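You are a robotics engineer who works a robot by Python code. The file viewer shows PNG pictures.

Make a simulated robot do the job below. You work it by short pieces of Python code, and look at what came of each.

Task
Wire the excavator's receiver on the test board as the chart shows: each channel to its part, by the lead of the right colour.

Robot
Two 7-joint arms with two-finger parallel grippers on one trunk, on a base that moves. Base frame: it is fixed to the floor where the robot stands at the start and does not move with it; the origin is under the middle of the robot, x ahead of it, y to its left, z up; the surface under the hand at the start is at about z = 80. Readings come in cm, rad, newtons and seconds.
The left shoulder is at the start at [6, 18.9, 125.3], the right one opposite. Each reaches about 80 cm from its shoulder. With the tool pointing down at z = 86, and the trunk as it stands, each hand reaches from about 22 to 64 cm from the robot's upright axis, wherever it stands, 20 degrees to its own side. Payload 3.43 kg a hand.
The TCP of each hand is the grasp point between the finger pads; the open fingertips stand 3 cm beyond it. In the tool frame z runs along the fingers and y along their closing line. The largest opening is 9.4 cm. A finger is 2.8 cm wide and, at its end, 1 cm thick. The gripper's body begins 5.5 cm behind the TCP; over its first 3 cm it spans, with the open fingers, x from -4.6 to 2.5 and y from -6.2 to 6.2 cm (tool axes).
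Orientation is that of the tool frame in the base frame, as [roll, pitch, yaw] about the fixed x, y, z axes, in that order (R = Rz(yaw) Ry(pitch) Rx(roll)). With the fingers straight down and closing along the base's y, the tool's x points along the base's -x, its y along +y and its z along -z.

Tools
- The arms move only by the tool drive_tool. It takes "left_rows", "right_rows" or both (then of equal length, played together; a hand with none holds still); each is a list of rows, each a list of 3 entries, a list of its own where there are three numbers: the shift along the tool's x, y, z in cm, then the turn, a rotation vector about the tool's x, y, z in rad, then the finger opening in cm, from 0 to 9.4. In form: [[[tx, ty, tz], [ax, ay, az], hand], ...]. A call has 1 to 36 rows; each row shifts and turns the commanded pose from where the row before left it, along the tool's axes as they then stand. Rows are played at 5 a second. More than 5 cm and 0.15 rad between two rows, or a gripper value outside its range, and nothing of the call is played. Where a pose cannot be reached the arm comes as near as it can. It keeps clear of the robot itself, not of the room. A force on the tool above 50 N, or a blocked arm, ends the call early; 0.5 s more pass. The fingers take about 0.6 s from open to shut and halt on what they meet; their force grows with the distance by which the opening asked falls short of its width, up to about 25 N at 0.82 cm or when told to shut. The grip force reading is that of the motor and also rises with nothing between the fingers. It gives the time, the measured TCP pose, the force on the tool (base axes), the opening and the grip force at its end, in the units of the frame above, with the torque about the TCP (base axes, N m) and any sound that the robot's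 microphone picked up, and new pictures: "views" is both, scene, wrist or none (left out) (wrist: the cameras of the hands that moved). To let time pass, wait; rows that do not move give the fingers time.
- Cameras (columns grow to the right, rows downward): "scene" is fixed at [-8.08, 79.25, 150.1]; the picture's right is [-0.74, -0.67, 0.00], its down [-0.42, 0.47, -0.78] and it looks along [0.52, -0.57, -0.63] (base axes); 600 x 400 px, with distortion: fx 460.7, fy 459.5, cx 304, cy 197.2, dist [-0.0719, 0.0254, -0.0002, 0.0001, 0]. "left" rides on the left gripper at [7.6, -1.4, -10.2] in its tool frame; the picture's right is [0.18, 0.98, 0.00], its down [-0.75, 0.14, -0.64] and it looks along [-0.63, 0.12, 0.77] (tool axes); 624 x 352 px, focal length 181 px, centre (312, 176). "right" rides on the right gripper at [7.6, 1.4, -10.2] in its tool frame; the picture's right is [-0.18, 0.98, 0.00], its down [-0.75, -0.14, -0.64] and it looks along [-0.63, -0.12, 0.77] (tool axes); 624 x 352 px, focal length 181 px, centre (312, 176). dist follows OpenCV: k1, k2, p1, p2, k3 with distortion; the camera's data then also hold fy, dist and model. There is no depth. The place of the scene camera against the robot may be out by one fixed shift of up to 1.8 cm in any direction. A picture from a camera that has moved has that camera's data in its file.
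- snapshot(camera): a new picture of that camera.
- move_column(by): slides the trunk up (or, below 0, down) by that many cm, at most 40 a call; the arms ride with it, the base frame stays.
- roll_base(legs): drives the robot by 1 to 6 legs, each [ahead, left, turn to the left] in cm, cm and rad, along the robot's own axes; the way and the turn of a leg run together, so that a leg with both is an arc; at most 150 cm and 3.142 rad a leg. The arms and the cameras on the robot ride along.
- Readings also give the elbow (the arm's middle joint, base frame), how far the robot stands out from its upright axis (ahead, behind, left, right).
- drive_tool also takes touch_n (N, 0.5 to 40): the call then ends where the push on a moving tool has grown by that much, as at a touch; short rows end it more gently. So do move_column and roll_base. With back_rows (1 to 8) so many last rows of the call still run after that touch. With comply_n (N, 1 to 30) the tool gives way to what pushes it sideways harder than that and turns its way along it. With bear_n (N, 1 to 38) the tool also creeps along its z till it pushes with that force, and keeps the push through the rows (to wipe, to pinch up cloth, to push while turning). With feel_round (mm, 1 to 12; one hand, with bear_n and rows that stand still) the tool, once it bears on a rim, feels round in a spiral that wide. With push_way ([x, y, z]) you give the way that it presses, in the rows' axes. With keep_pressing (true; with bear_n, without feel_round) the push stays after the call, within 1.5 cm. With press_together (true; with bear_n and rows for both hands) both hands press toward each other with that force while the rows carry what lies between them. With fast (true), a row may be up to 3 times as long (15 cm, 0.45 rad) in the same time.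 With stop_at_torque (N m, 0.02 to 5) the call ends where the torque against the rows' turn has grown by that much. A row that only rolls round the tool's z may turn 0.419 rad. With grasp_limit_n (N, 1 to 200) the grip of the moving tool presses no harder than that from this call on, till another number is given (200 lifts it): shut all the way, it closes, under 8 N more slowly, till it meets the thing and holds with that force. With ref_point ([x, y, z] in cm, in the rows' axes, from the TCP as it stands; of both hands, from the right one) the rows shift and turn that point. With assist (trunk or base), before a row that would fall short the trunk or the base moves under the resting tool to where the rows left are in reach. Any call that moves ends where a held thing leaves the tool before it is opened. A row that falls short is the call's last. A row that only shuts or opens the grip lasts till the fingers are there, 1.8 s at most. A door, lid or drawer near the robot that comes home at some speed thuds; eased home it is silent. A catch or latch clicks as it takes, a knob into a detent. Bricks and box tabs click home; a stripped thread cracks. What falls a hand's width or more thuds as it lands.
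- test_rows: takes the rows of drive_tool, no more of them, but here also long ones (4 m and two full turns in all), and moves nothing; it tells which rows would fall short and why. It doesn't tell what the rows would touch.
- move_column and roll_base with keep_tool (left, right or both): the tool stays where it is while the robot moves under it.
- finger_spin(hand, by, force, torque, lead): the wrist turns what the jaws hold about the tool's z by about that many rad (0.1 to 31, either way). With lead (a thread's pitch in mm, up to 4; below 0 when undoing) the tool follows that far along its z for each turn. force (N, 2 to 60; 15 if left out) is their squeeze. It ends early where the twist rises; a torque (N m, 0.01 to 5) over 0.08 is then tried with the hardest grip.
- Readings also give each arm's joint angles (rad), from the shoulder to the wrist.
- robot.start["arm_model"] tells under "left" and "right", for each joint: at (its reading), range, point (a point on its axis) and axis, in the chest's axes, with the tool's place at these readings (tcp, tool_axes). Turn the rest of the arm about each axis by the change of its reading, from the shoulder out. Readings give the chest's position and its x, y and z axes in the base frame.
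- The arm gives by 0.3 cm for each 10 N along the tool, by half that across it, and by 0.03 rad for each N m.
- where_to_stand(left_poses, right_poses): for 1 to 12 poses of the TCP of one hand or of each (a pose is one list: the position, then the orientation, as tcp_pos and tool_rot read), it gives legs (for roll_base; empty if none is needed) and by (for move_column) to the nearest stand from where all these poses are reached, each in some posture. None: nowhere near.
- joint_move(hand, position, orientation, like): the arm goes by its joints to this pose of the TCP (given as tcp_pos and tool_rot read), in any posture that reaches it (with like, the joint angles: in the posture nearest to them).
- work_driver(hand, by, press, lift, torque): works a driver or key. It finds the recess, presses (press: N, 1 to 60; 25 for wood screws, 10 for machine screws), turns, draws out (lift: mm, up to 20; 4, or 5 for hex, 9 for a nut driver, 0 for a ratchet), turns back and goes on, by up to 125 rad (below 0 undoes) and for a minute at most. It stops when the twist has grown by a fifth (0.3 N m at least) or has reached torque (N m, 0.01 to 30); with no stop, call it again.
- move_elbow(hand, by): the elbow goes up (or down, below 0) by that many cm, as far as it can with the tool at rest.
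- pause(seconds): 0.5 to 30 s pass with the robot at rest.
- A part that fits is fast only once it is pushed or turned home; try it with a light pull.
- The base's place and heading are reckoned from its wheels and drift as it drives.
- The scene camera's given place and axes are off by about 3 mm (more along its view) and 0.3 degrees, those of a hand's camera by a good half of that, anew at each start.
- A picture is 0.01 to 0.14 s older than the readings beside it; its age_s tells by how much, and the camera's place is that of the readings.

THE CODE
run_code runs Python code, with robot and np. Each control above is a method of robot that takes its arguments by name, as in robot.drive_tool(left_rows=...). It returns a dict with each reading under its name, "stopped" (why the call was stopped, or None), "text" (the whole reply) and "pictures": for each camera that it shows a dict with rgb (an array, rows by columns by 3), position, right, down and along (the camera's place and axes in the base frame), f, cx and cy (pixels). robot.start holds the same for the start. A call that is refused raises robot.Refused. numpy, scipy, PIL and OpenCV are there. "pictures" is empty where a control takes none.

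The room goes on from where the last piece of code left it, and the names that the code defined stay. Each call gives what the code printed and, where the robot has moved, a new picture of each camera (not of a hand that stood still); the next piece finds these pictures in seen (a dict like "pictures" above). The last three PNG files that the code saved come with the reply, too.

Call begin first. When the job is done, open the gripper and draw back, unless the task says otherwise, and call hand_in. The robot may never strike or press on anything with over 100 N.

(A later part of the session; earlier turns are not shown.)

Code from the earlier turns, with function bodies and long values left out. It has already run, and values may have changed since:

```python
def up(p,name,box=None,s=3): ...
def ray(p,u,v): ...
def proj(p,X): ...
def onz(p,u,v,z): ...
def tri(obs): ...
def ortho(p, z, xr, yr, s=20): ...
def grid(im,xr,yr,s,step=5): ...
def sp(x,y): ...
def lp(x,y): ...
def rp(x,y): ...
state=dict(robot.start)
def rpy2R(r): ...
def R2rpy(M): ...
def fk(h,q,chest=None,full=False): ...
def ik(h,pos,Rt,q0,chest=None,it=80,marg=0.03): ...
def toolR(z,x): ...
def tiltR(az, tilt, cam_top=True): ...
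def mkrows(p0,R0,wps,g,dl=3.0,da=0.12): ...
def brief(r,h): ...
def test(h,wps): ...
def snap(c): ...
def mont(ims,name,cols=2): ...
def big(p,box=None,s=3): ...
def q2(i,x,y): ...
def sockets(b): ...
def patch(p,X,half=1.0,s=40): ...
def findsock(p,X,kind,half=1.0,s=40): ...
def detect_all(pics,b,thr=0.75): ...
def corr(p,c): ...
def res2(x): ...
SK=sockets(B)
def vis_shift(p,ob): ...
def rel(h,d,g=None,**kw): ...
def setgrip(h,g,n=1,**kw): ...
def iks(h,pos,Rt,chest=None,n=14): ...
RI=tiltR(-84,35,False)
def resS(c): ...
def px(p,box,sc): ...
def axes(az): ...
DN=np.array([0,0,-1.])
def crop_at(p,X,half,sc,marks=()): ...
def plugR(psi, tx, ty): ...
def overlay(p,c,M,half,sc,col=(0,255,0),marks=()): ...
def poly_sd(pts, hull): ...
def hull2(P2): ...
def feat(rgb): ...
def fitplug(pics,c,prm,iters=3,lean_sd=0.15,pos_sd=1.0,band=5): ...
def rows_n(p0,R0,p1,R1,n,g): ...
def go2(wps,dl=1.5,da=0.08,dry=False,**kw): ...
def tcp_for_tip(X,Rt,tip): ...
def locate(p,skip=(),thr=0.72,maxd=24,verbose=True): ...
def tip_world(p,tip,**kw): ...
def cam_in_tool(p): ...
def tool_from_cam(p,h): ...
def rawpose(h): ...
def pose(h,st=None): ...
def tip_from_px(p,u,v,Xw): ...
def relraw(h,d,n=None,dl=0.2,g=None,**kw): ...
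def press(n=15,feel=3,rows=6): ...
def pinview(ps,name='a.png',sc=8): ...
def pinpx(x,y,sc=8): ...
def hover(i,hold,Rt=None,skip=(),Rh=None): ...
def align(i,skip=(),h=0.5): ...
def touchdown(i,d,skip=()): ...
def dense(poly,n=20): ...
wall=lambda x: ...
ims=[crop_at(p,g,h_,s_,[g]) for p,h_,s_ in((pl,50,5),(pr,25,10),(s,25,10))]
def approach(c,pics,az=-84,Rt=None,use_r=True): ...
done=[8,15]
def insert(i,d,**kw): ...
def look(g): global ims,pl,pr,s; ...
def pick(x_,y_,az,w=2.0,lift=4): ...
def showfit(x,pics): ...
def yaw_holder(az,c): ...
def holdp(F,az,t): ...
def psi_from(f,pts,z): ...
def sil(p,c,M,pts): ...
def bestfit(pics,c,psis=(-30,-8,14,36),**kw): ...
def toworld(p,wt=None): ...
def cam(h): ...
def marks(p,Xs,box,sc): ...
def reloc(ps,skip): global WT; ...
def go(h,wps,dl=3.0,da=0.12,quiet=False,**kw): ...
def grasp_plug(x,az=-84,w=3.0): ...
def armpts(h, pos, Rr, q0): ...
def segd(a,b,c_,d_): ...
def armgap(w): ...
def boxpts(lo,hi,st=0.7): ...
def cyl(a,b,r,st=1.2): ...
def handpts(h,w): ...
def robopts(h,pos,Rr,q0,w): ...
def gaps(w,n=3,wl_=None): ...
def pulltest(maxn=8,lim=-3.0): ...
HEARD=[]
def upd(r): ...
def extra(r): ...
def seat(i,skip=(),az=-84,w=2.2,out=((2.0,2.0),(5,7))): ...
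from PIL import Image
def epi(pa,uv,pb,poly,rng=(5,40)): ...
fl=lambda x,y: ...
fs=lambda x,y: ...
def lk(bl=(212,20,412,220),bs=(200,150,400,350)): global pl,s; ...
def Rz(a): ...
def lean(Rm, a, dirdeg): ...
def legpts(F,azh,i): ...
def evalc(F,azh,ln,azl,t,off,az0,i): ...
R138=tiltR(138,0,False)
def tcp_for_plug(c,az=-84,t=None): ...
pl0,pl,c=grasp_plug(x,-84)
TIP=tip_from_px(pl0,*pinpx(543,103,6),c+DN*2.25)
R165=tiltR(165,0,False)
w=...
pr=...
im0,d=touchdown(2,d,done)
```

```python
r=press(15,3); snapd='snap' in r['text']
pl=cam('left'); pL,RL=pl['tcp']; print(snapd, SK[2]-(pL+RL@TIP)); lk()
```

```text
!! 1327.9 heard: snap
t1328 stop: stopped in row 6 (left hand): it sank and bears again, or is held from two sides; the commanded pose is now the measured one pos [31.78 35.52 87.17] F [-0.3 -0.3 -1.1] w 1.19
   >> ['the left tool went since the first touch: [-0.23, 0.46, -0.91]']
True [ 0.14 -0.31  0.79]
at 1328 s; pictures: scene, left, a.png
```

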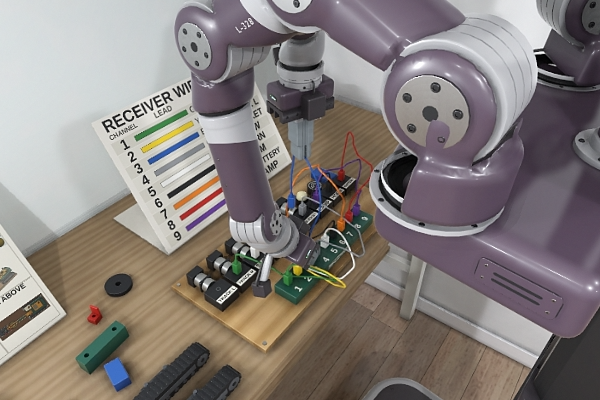

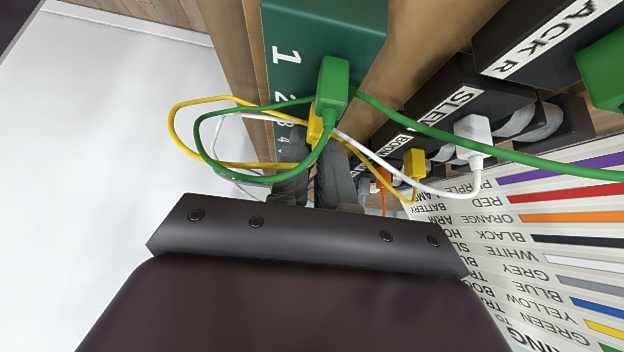

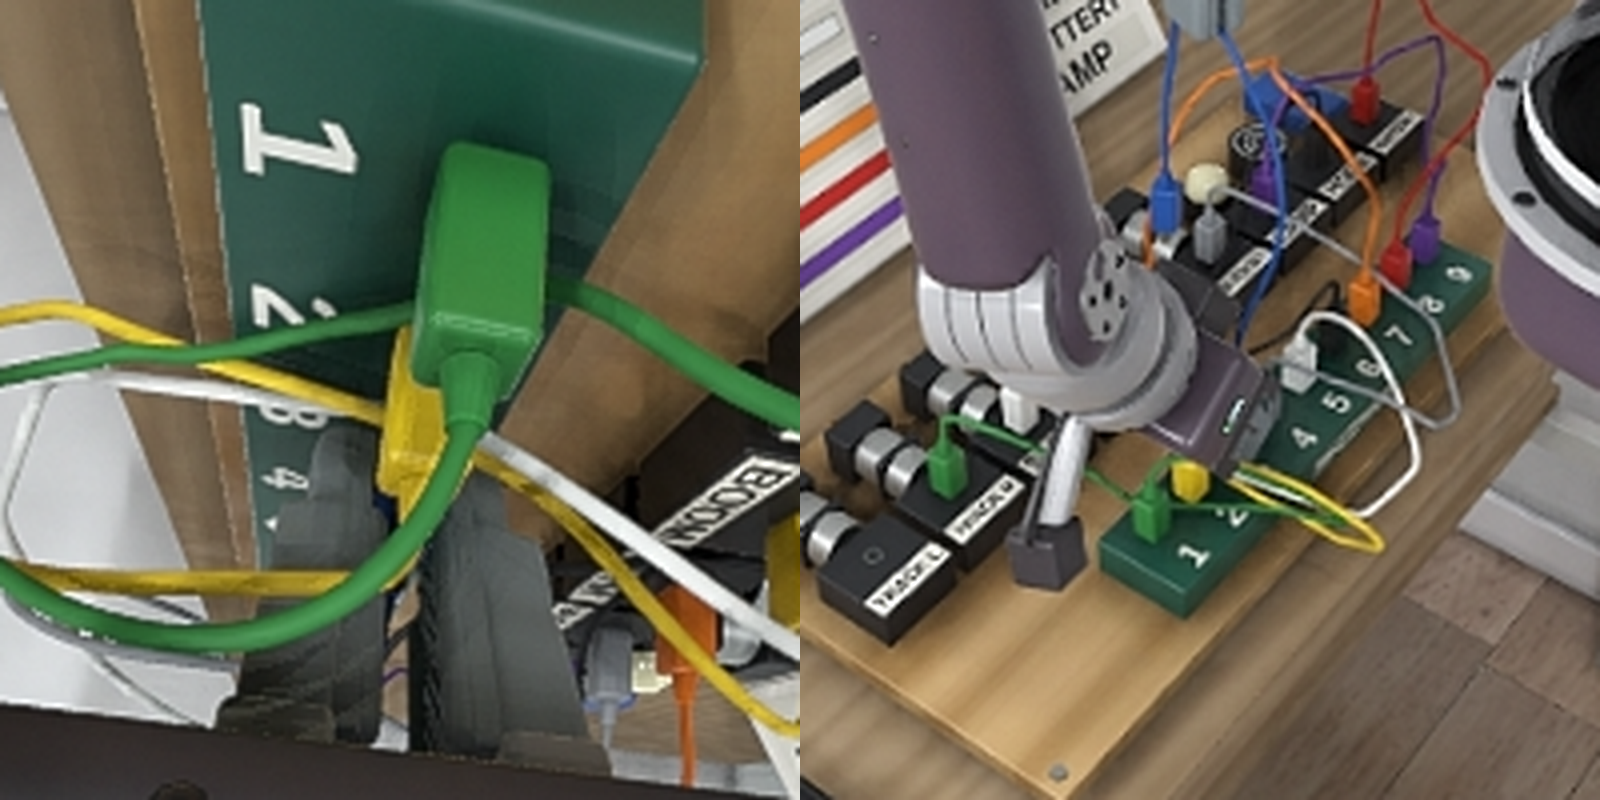

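```python
press(8,0,4)
pl=cam('left'); pL,RL=pl['tcp']; print(SK[2]-(pL+RL@TIP))
setgrip('left',1.9,3)
relraw('left',-axes(-84)*1.4+np.array([0,0,2.2]),dl=0.3,touch_n=6)
pL,RL=pose('left')
w=[((pL-axes(-84)*2.6+[0,0,2.8],RI),None),((pL-axes(-84)*10+[0,0,6],RI),None)]
if gaps(w,wl_=2.4)>1.2:
    go('left',[(w[0][0][0],RI,2.2),(w[1][0][0],RI,2.4)],dl=0.5,touch_n=3)
done.append(2); lk()
```

```text
t1329 stop: None pos [31.76 35.62 87.16] F [-1.6  0.1 10.5] w 1.19
[ 0.16 -0.39  0.79]
left t1330 stop: None pos [31.95 35.22 87.22] F [ 0.4 -0.8  1.2] w 1.89 0.2 q [ 0.09  1.09  0.85  1.43 -1.27 -0.65 -0.36]
left t1332 stop: None pos [31.44 36.85 89.15] F [ 0.5  0.  -0.1] w 1.89
hand gaps [5.9, 9.1]
left t1338 stop: None pos [30.74 46.43 95.04] F [ 1.  -0.3 -0.5] w 2.42 0.1 q [ 0.5   0.88  0.69  1.73 -1.75 -0.56 -0.26]
at 1338 s; pictures: scene, left, a.png
```

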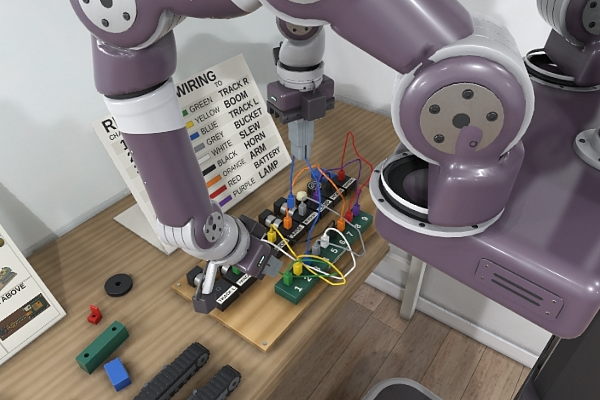

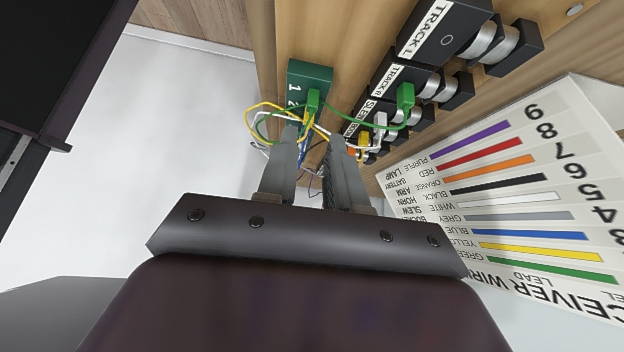

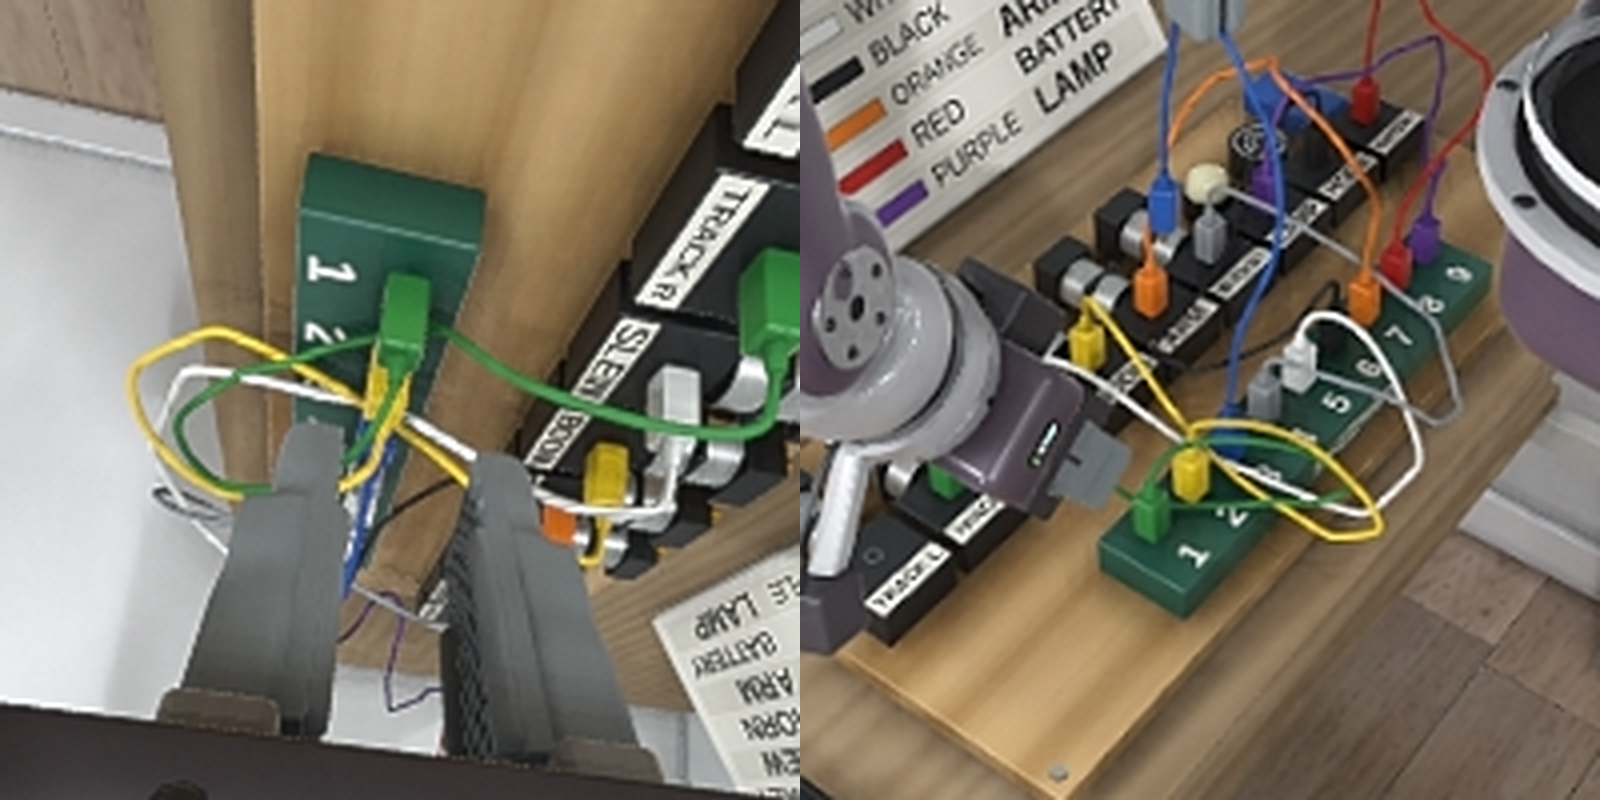

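```python
TI=48.; R48=tiltR(-84,48,False)
g=pose('right')[0]+np.array([3.1,-0.8,-17]); print(g)
tg=np.array([38.0,46,97.5])
if gaps([((tg,R48),None)],wl_=4)>3:
    go('left',[(tg,R48,4.0)],dl=1.0,da=0.06,touch_n=4); look(g)
```

```text
[38.34 31.53 92.3 ]
hand gaps [12.4]
left t1342 stop: None pos [38.17 45.76 97.4 ] F [0.7 0.1 0.9] w 3.99 0.1 q [ 0.48  1.05  0.46  1.57 -2.   -0.86  0.07]
at 1342 s; pictures: scene, left, a.png
```

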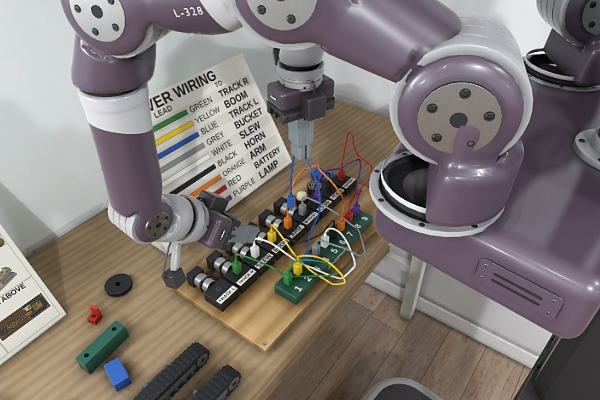

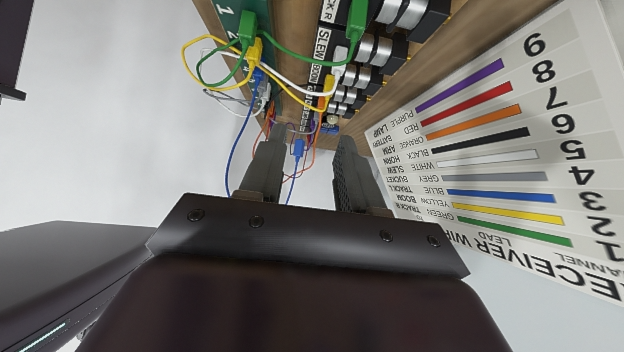

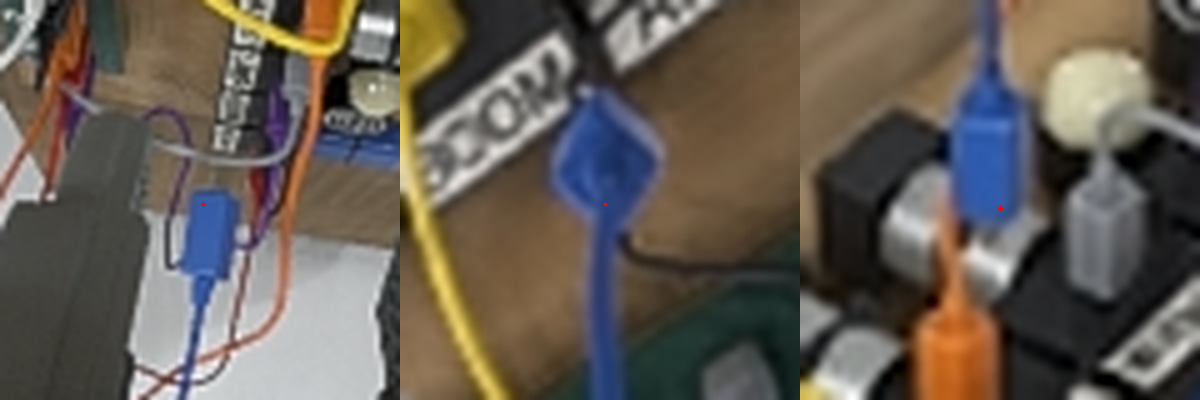

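```python
c,res=tri([ims[0][1](209,236),ims[1][1](207,160),ims[2][1](187,158)]); print(c,res, c-pose('right')[0])
psi_from(ims[1][1],[(200,88),(264,160),(207,232),(152,172)],c[2]+1)
x=bestfit([pl,pr],c,psis=(-45,-20,5,30))
pR,RR=pose('right'); off=c-pR
ql,qr=state['left_joint angles'],state['right_joint angles']
for azh,azl in [(165,-84),(165,-65),(145,-84),(140,-84),(150,-75)]:
  for ln in (0,12):
    for t in (48,54):
      print(azh,azl,ln,t,evalc(np.array([36,34.5,106.]),azh,ln,azl,t,off,165,2))
```

```text
[38.85 31.19 93.09] [array([ 1.2, -0.2]), array([0.1, 1.2]), array([ 0.5, -0.2])] [  3.61  -1.12 -16.21]
[39.07 31.1  94.09] [-159.  112.   20.  -60.] 23.169338390175216
  fit [38.83 31.24 93.16 22.31] [-2.4  -6.37] [(22, 16.2), (-67, 16.3), (-2, 18.0), (-2, 18.0)]
165 -84 0 48 (np.float64(2.3), np.float64(1.9), np.float64(20.1), array([-1.61, -0.84, -0.03]), array([ 0.  ,  0.56, -2.14]))
165 -84 0 54 (np.float64(3.3), np.float64(2.6), np.float64(20.1), array([-1.66, -0.94, -0.03]), array([ 0.  ,  0.56, -2.14]))
165 -84 12 48 (np.float64(2.5), np.float64(1.9), np.float64(20.1), array([-1.61, -0.84, -0.03]), array([ 0.46,  0.42, -2.66]))
165 -84 12 54 (np.float64(3.6), np.float64(2.6), np.float64(20.1), array([-1.66, -0.94, -0.03]), array([ 0.46,  0.42, -2.66]))
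165 -65 0 48 (np.float64(1.2), np.float64(0.3), np.float64(20.1), array([-1.13, -0.9 , -0.22]), array([ 0.  ,  0.56, -2.14]))
165 -65 0 54 (np.float64(2.4), np.float64(0.5), np.float64(20.1), array([-1.2 , -1.  , -0.24]), array([ 0.  ,  0.56, -2.14]))
165 -65 12 48 (np.float64(1.5), np.float64(0.3), np.float64(20.1), array([-1.13, -0.9 , -0.22]), array([ 0.43,  0.52, -2.63]))
165 -65 12 54 (np.float64(2.8), np.float64(0.5), np.float64(20.1), array([-1.2 , -1.  , -0.24]), array([ 0.43,  0.52, -2.63]))
145 -84 0 48 (np.float64(1.1), np.float64(0.4), np.float64(20.1), array([-1.56, -0.84, -0.06]), array([ 0.  ,  0.56, -1.8 ]))
145 -84 0 54 (np.float64(2.3), np.float64(0.9), np.float64(20.1), array([-1.61, -0.94, -0.06]), array([ 0.  ,  0.56, -1.8 ]))
145 -84 12 48 (np.float64(1.5), np.float64(0.4), np.float64(20.1), array([-1.56, -0.84, -0.06]), array([ 0.46,  0.42, -2.31]))
145 -84 12 54 (np.float64(2.7), np.float64(0.9), np.float64(20.1), array([-1.61, -0.94, -0.06]), array([ 0.46,  0.42, -2.31]))
140 -84 0 48 (np.float64(1.0), np.float64(0.1), np.float64(20.2), array([-1.54, -0.84, -0.07]), array([ 0.  ,  0.56, -1.71]))
140 -84 0 54 (np.float64(2.2), np.float64(0.5), np.float64(20.2), array([-1.6 , -0.94, -0.07]), array([ 0.  ,  0.56, -1.71]))
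140 -84 12 48 (np.float64(1.3), np.float64(0.1), np.float64(20.2), array([-1.54, -0.84, -0.07]), array([ 0.46,  0.42, -2.23]))
140 -84 12 54 (np.float64(2.6), np.float64(0.5), np.float64(20.2), array([-1.6 , -0.94, -0.07]), array([ 0.46,  0.42, -2.23]))
150 -75 0 48 (np.float64(1.0), np.float64(0.1), np.float64(20.1), array([-1.34, -0.86, -0.15]), array([ 0.  ,  0.56, -1.88]))
150 -75 0 54 (np.float64(2.2), np.float64(0.4), np.float64(20.1), array([-1.4 , -0.96, -0.16]), array([ 0.  ,  0.56, -1.88]))
150 -75 12 48 (np.float64(1.3), np.float64(0.1), np.float64(20.1), array([-1.34, -0.86, -0.15]), array([ 0.45,  0.46, -2.39]))
150 -75 12 54 (np.float64(2.6), np.float64(0.4), np.float64(20.1), array([-1.4 , -0.96, -0.16]), array([ 0.45,  0.46, -2.39]))
at 1342 s; pictures: none, as the robot has not moved
```

```python
for t in (48,50,52):
    Rt=tiltR(-84,t,False); pL=tcp_for_plug(SK[9]+[0,0,1.25],-84,t)
    q,A_=robopts('left',pL,Rt,ql,1.6)
    m=A_[A_[:,1]>55]; k=m[:,2].argmin(); print(t,np.round(m[k],1),np.round(q,2)); test('left',[(pL,Rt)])
s=cam('scene')
for z in (80,82.5):
    print([np.round(onz(s,u,v,z),1) for u,v in [(198,343),(208,352),(228,366),(240,376),(117,360),(128,385),(117,323)]])
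im=grid(ortho(pr,82,(22,60),(40,80),16),(22,60),(40,80),16); Image.fromarray(im).save('a.png')
```

```text
48 [34.8 64.4 84.5] [ 0.59  1.51  0.31  1.12 -2.19 -0.94  0.21]
every row is in reach
50 [34.8 64.4 84. ] [ 0.61  1.54  0.3   1.1  -2.2  -0.98  0.22]
every row is in reach
52 [34.8 64.4 83.5] [ 0.62  1.57  0.28  1.06 -2.21 -1.03  0.23]
every row is in reach
[array([35.3, 58.6, 80. ]), array([32.6, 58.5, 80. ]), array([28.1, 58. , 80. ]), array([25.3, 57.8, 80. ]), array([42.6, 70. , 80. ]), array([37.3, 71.2, 80. ]), array([49.3, 66. , 80. ])]
[array([33.7, 59.4, 82.5]), array([31.1, 59.3, 82.5]), array([26.8, 58.8, 82.5]), array([24.1, 58.7, 82.5]), array([40.8, 70.3, 82.5]), array([35.6, 71.5, 82.5]), array([47.2, 66.5, 82.5])]
at 1342 s; pictures: scene, a.png
```

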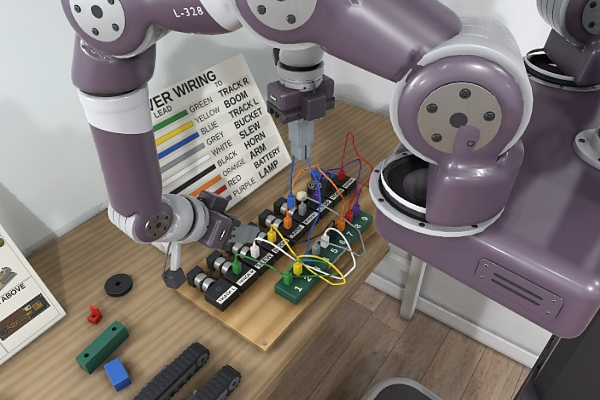

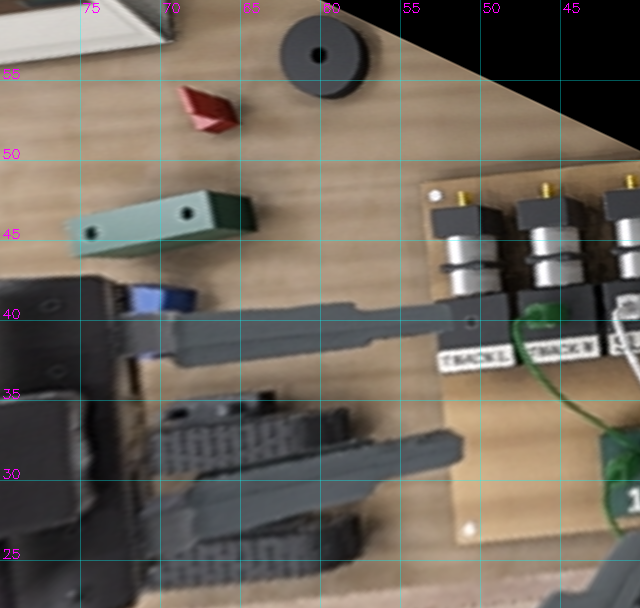

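```python
TI=49.; azl=-82; Rl=tiltR(azl,TI,False); Rh=lean(tiltR(158,0,False),6,azl+180)
F=np.array([36,34.0,106.]); P=F-3*Rh[:,2]; cc=F+[0,0,3]+Rz(-7)@off; print(cc)
tg=tcp_for_plug(cc,azl)-axes(azl)*8+np.array([0,0,2.0])
w=[((tg,Rl),(P,Rh)),((tcp_for_plug(cc,azl)-axes(azl)*3.5,Rl),None),((tcp_for_plug(cc,azl),Rl),None)]
if gaps(w,wl_=3)>1.2 and go2(w,dry=True):
    go2(w[:1],dl=0.4,da=0.03,touch_n=4)
    upd(robot.pause(seconds=3)); look(cc)
```

```text
[39.44 32.45 92.79]
hand gaps [7.1, 4.3, 2.1]
10 every row is in reach
left t1344 stop: None pos [38.52 41.7  97.08] F [ 0.  -0.5 -0.3] w 3.99 0.0 q [ 0.38  1.03  0.52  1.6  -1.8  -0.85 -0.01]
right t1344 stop: None pos [ 36.06  33.56 109.04] F [ 0.9  0.  -0.4] w 0.18 25.0 q [-0.68  0.46  0.62  1.55  0.19  0.47 -2.25]
at 1348 s; pictures: scene, right, left, a.png
```

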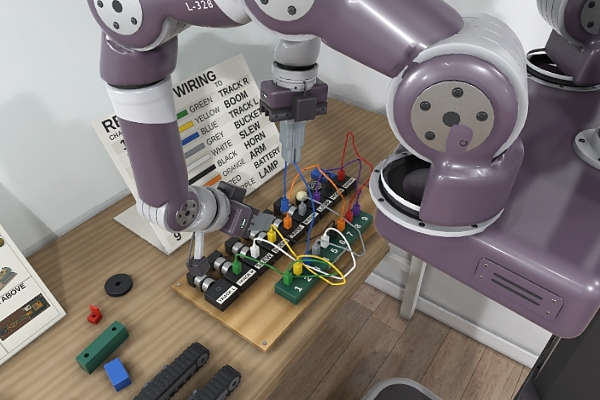

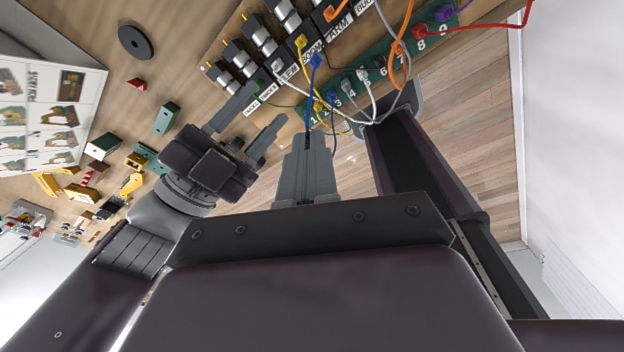

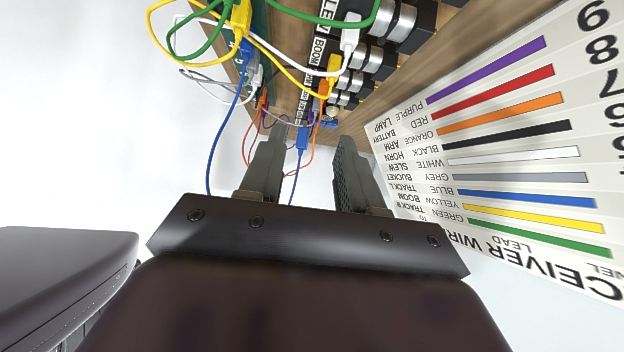

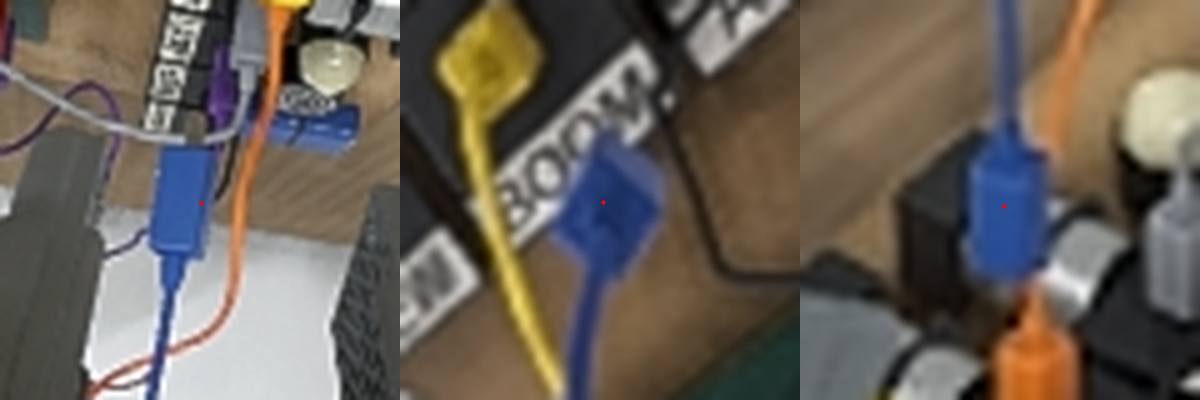

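```python
c,res=tri([ims[0][1](181,198),ims[1][1](210,207),ims[2][1](206,211)]); print(c,res)
if gaps([((tcp_for_plug(c,azl)-axes(azl)*3.5,Rl),None),((tcp_for_plug(c,azl),Rl),None)],wl_=3)>1.1:
    x=approach(c,[pl,pr],azl,Rl); print(x)
```

```text
[39.19 32.45 92.76] [array([2.1, 0.4]), array([0.3, 1.4]), array([0.8, 0.2])]
hand gaps [4.2, 2.0]
  fit [39.04 32.46 92.81 -1.86] [-4.99 -2.99] [(-2, 23.8), (-2, 23.9), (13, 23.9), (44, 25.5)]
left t1349 stop: None pos [38.56 37.47 95.07] F [-0.8  0.4 -0.5] w 3.99 0.0 q [ 0.25  1.04  0.56  1.58 -1.64 -0.85 -0.06]
  fit [39.19 32.45 92.86 16.06] [-3.77 -3.43] [(16, 36.8), (7, 38.1), (7, 38.1), (-36, 48.0)]
[39.19 32.45 92.86 16.06 -0.07 -0.06]
at 1349 s; pictures: scene, left, a.png
```

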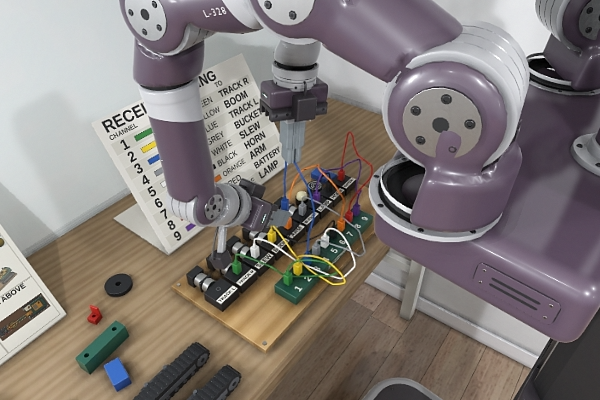

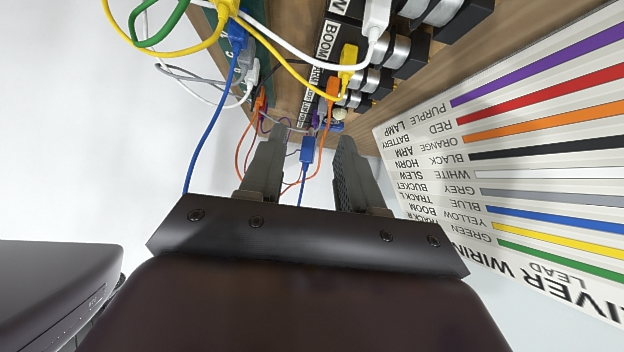

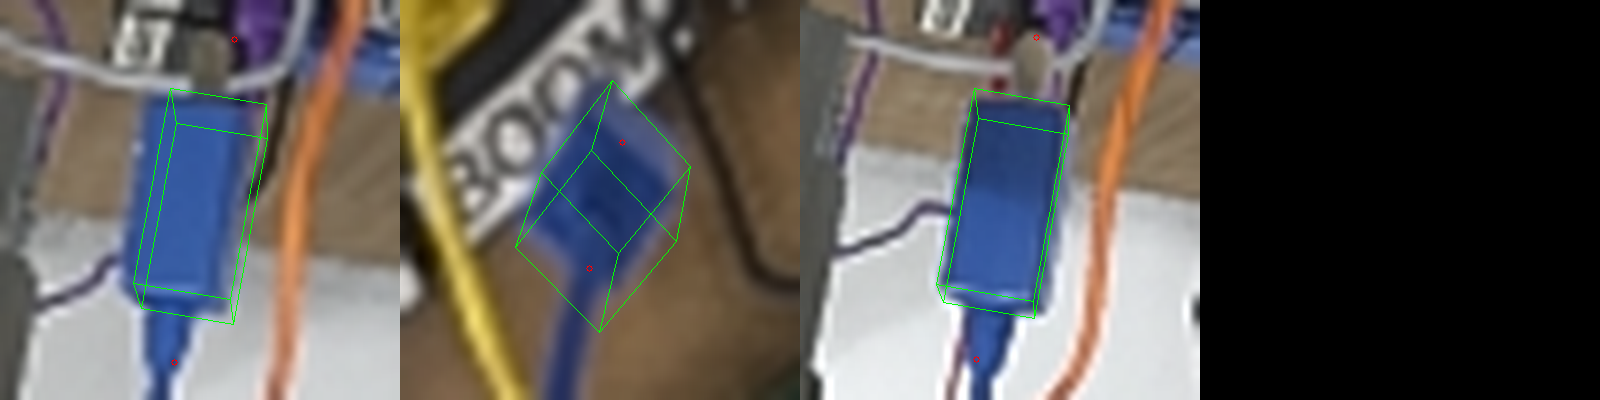

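```python
pl0,pl,c=grasp_plug(x,azl)
```

```text
offset [0.17 0.23 0.15] lateral 0.2
left t1351 stop: None pos [38.98 34.12 94.92] F [ 0.4 -0.1  0.3] w 2.99
offset [-0.08  0.02  0.04] lateral -0.08
left t1352 stop: None pos [39.23 33.84 94.96] F [ 0.3 -0.3  0.9] w 1.81 0.0 q [ 0.14  1.04  0.57  1.57 -1.54 -0.85 -0.04]
left t1353 stop: None pos [39.25 33.85 94.97] F [-0.7 -0.4  0.2] w 1.21 25.0 q [ 0.14  1.04  0.57  1.57 -1.54 -0.85 -0.04]
pin expected [547.4   88.87]
at 1353 s; pictures: scene, left, b.png
```

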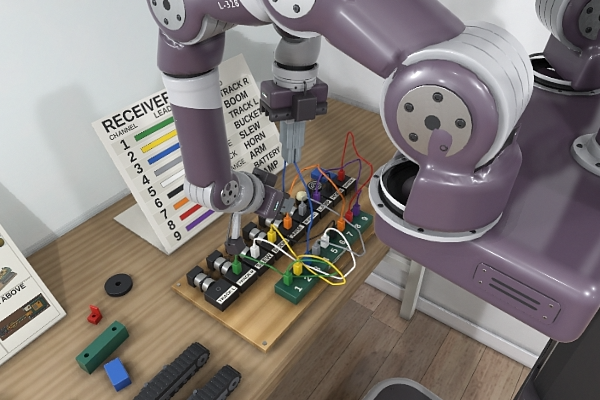

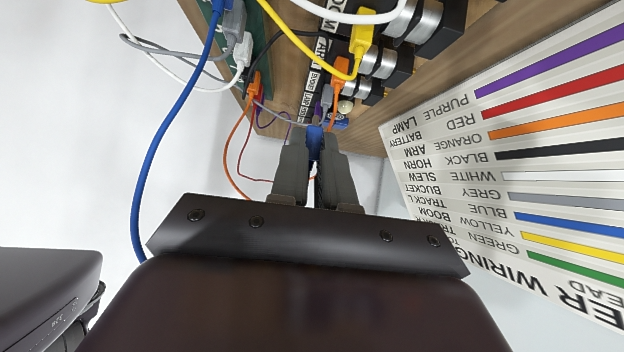

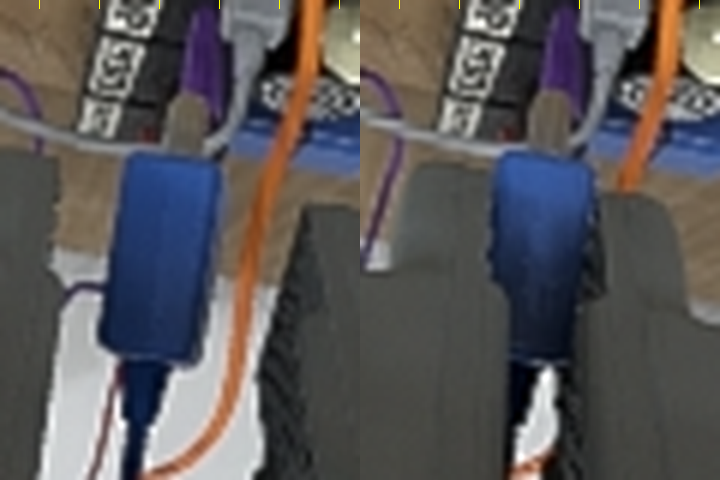

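```python
TIP=tip_from_px(pl0,*pinpx(552,88,6),c+DN*2.25); print(TIP)
pR,RR=pose('right')
w=[(None,(pR+np.array([0,-2.0,-1.0]),RR))]
gaps(w,wl_=1.3)
go('right',[w[0][1]],dl=0.5,da=0.04,touch_n=3)
setgrip('right',2.5,3)
pR,RR=pose('right')
go('right',[(pR+np.array([0,-2,5]),RR),(np.array([42,12,116.]),tiltR(110,0,False))],dl=1.0,da=0.08,touch_n=4)
s=cam('scene'); mont([big(s,(180,120,380,320),4)],'a.png',1)
```

```text
[2.25 0.01 4.17]
hand gaps [2.2]
right t1354 stop: None pos [ 36.16  31.54 107.73] F [ 0.2 -0.3  0.1] w 0.18 25.0 q [-0.63  0.43  0.66  1.58  0.21  0.44 -2.32]
right t1355 stop: None pos [ 36.11  31.5  107.75] F [-0.3 -0.6  0. ] w 2.48 0.0 q [-0.63  0.43  0.66  1.58  0.21  0.44 -2.31]
right t1366 stop: None pos [ 41.94  11.98 116.  ] F [-0.6 -0.5 -0.5] w 2.48 0.0 q [-0.13  0.23  0.56  1.7   0.01  0.65 -1.79]
at 1366 s; pictures: scene, right, a.png
```

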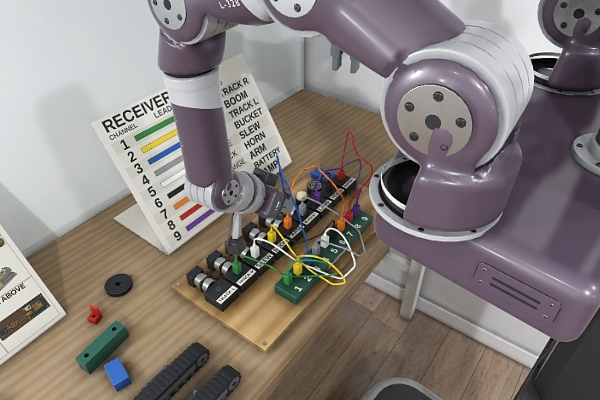

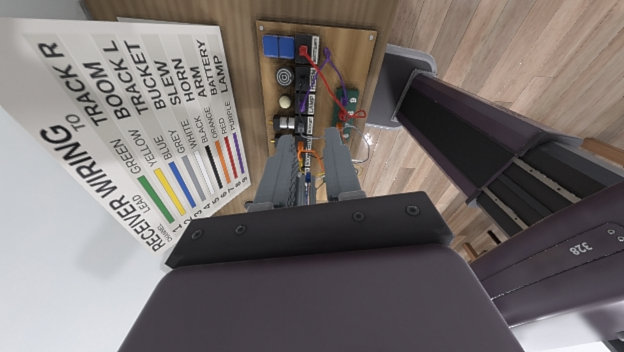

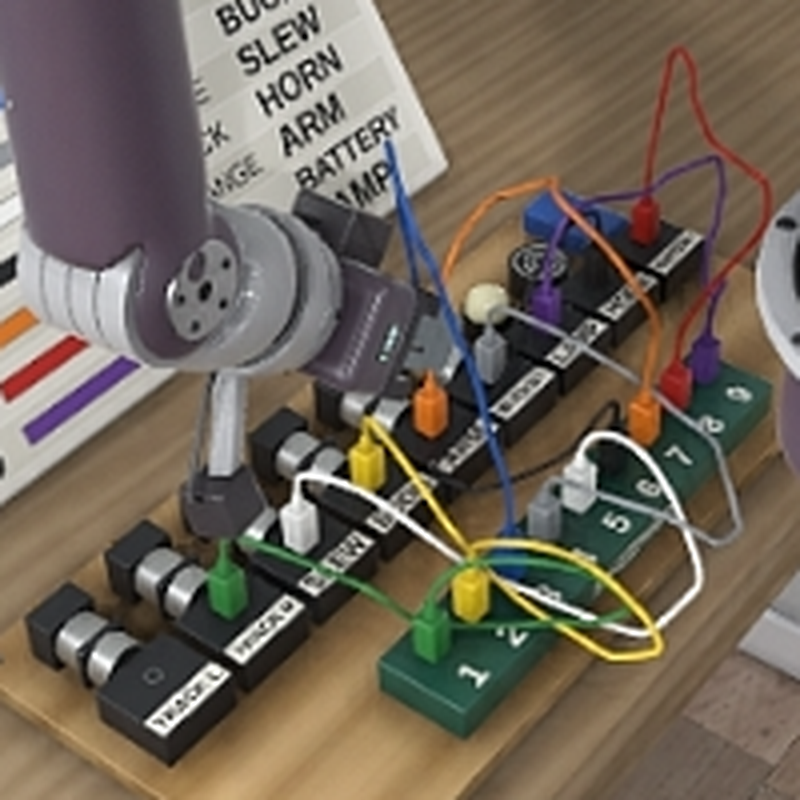

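```python
azl=-88; Rl=tiltR(azl,TI,False)
wp=[(tcp_for_tip(np.array(X_),Rl,TIP),Rl) for X_ in ([39.5,40,91],[39.8,50.5,90.5],[39.8,50.3,86.5])]
test('left',wp)
r=go('left',wp,dl=0.7,touch_n=3); lk(bs=(150,150,350,350))
```

```text
every row is in reach
left t1375 stop: None pos [40.16 52.05 91.14] F [-0.6  0.2 -0.1] w 1.21 25.2 q [ 0.59  1.36  0.31  1.23 -2.27 -0.99  0.24]
at 1375 s; pictures: scene, left, a.png
```

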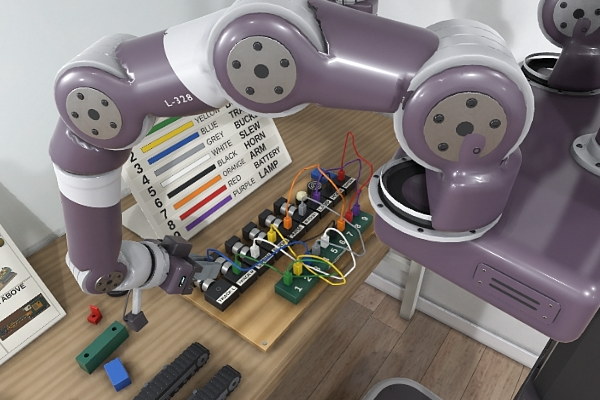

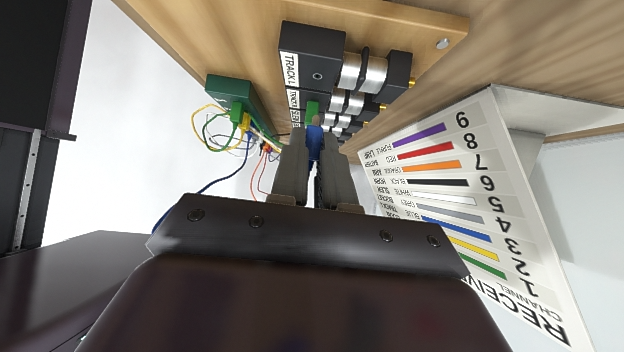

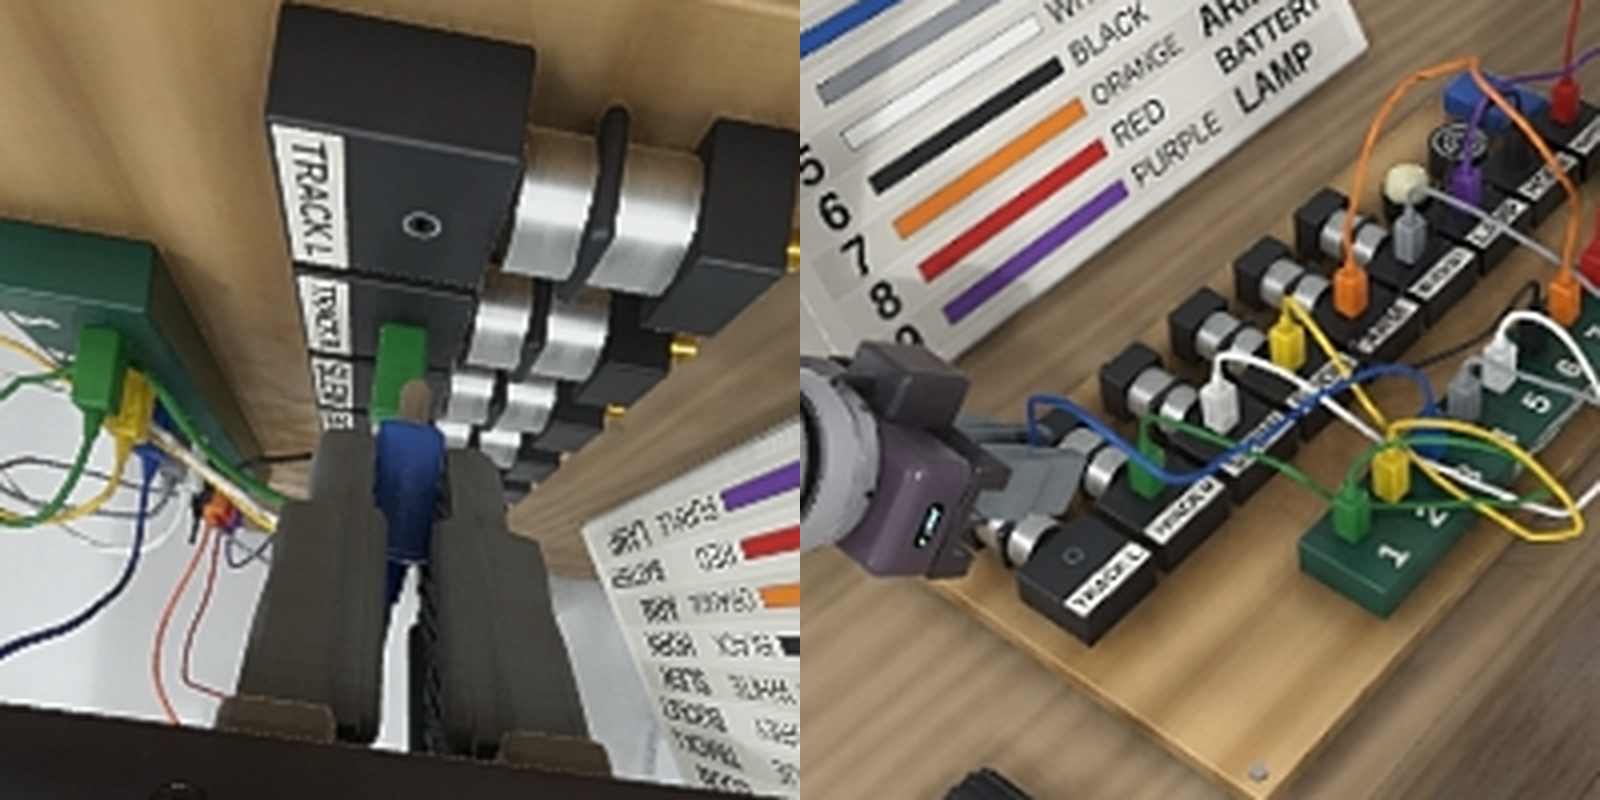

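```python
go('left',[(tcp_for_tip(SK[9]+[0,0,1.8],Rl,TIP),Rl)],dl=0.4,touch_n=3)
d=align(9,done)
```

```text
left t1377 stop: None pos [39.92 51.16 89.37] F [ 0.2 -0.8  0. ] w 1.21 25.7 q [ 0.57  1.41  0.32  1.2  -2.24 -0.98  0.22]
 seen [(9, 0.89)] rms 0.01
 tip by readings [39.85 49.6  84.86] by picture [39.86 49.63 84.81]
left t1377 stop: None pos [39.48 51.52 88.27] F [ 0.4  0.8 -0.1] w 1.21
 seen [(9, 0.84)] rms 0.01
 tip by readings [39.54 49.85 83.83] by picture [39.59 49.88 83.77]
left to go [ 0.2  -0.04 -0.61]
at 1377 s; pictures: scene, left, a.png
```

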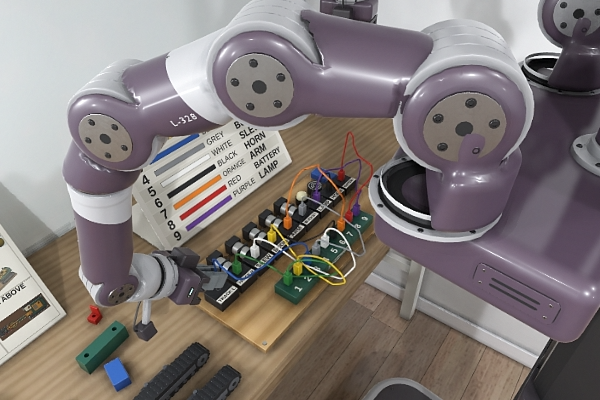

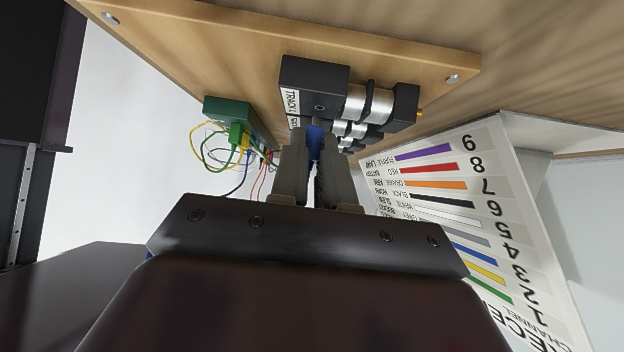

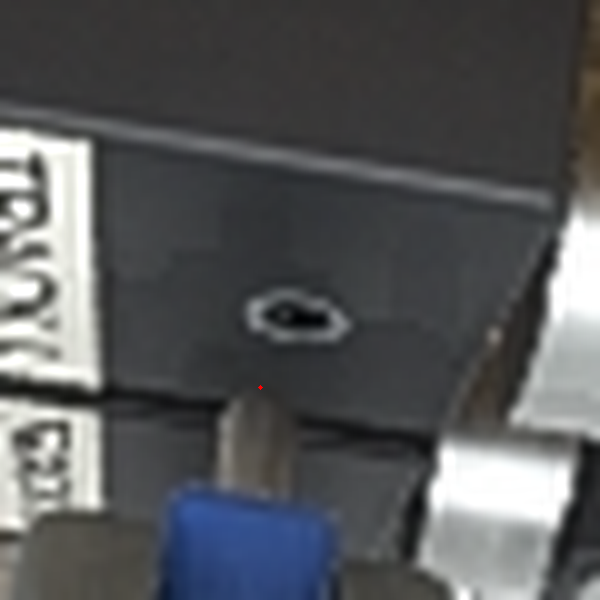

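```python
ok=insert(9,d,az=azl,w=1.6,out=((2.5,1.6),(6,6))); print(ok,done)
```

```text
left t1378 stop: None pos [39.8  51.49 88.56] F [ 0.5  0.5 -0.8] w 1.21
left t1381 stop: stopped in row 12 (left hand): the force on the tool changed by as muc pos [39.7  51.24 87.53] F [-0.5 -0.4 -0.2] w 1.21
no sockets seen
socket - tip [0.02 0.27 0.07]
   !! 1384.3 heard: snap
t1384 stop: stopped in row 6 (left hand): it sank and bears again, or is held from two sides; the commanded pose is now the measured one pos [39.66 51.65 86.57] F [-2.9 -1.1 -0.4] w 1.2
   >> ['the left tool went since the first touch: [0.02, 0.11, -0.66]']
no sockets seen
socket - tip [0.11 0.02 0.97]
t1385 stop: None pos [39.64 51.58 86.61] F [-3.5 -1.2  9.8] w 1.21
left t1387 stop: None pos [39.83 51.37 86.58] F [-3.3  1.   0.4] w 1.57 0.1 q [ 0.58  1.56  0.26  1.06 -2.29 -1.05  0.26]
left t1389 stop: None pos [39.59 54.17 88.21] F [ 0.1  0.5 -0.7] w 1.58
True [8, 15, 17, 7, 16, 5, 6, 13, 14, 3, 11, 4, 12, 1, 10, 0, 2, 9]
at 1392 s; pictures: scene, left, a.png
```

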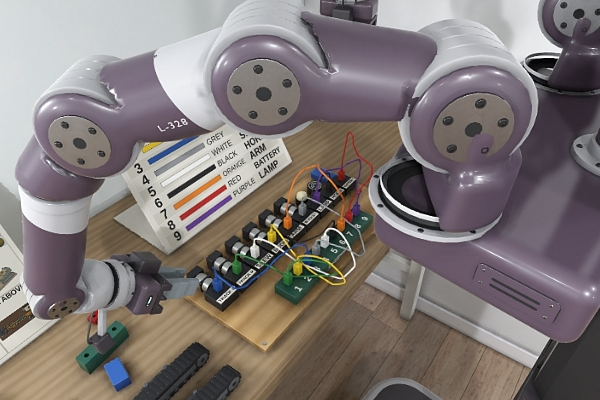

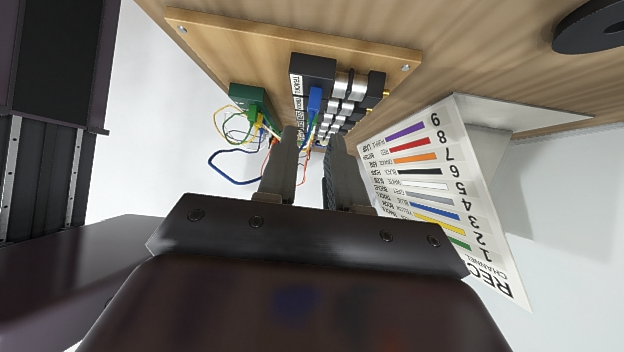

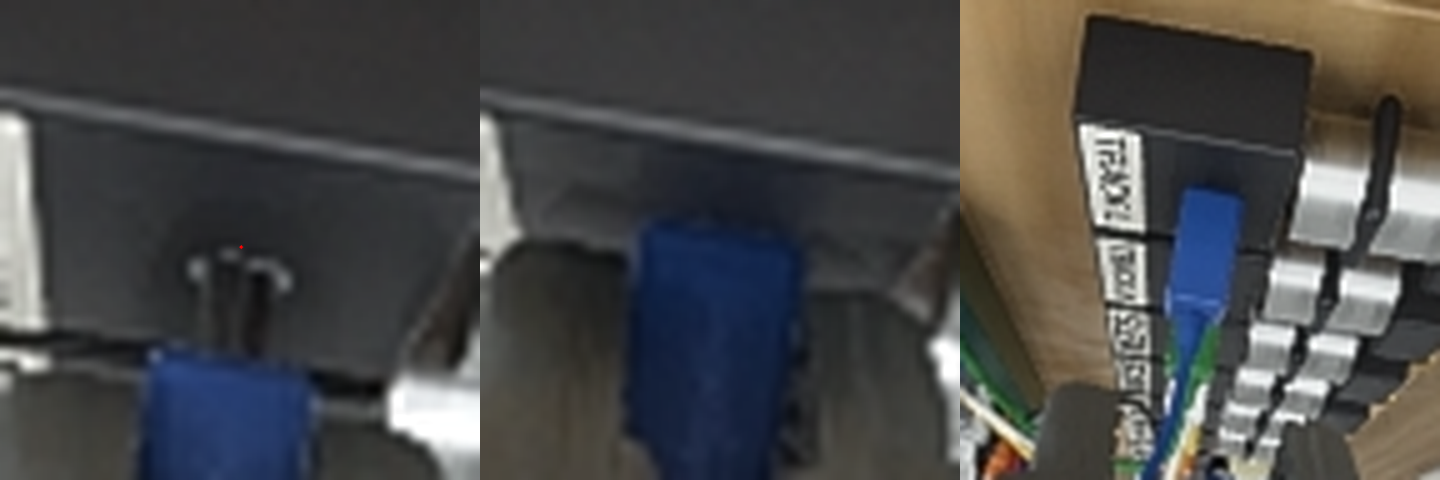

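```python
print(HEARD)
go('left',[(np.array([38,60,100]),tiltR(-84,40,False),4.0),(np.array([36,62,106]),RI,9.0)],dl=1.5,touch_n=4)
Rv=tiltR(30,25,False)
wp=[(np.array([34,4,108.]),tiltR(60,10,False),9.3),(np.array([31,10,103.]),Rv),(np.array([29,22,102.]),Rv),(np.array([27,34,101.]),Rv)]
test('right',[w_[:2] for w_ in wp]); gaps([(None,w_[:2]) for w_ in wp],wl_=9)
```

```text
[(524.6, 'heard: snap'), (559.3, 'heard: snap'), (659.3, 'heard: snap'), (724.6, 'heard: snap'), (806.2, 'heard: snap'), (866.5, 'heard: snap'), (953.7, 'heard: snap'), (1018.5, 'heard: snap'), (1131.7, 'heard: snap'), (1203.5, 'heard: snap'), (1327.9, 'heard: snap'), (1384.3, 'heard: snap')]
left t1398 stop: None pos [ 36.18  61.66 106.  ] F [-0.4 -0.7  0.1] w 9.03 0.1 q [ 0.77  0.81  0.31  1.62 -2.53 -0.9   0.39]
right hand would fall short: row 3, 4 (row 3: joint 2, 3, 7 at its end (1 is at the shoulder); short by 6.2 cm and 0.017 rad; another posture of the arm reaches the last pose; with assist the robot looks for a place from which the rows are in reach)
hand gaps [26.6, 26.6, 21.9, 11.8]
at 1398 s; pictures: scene, left
```

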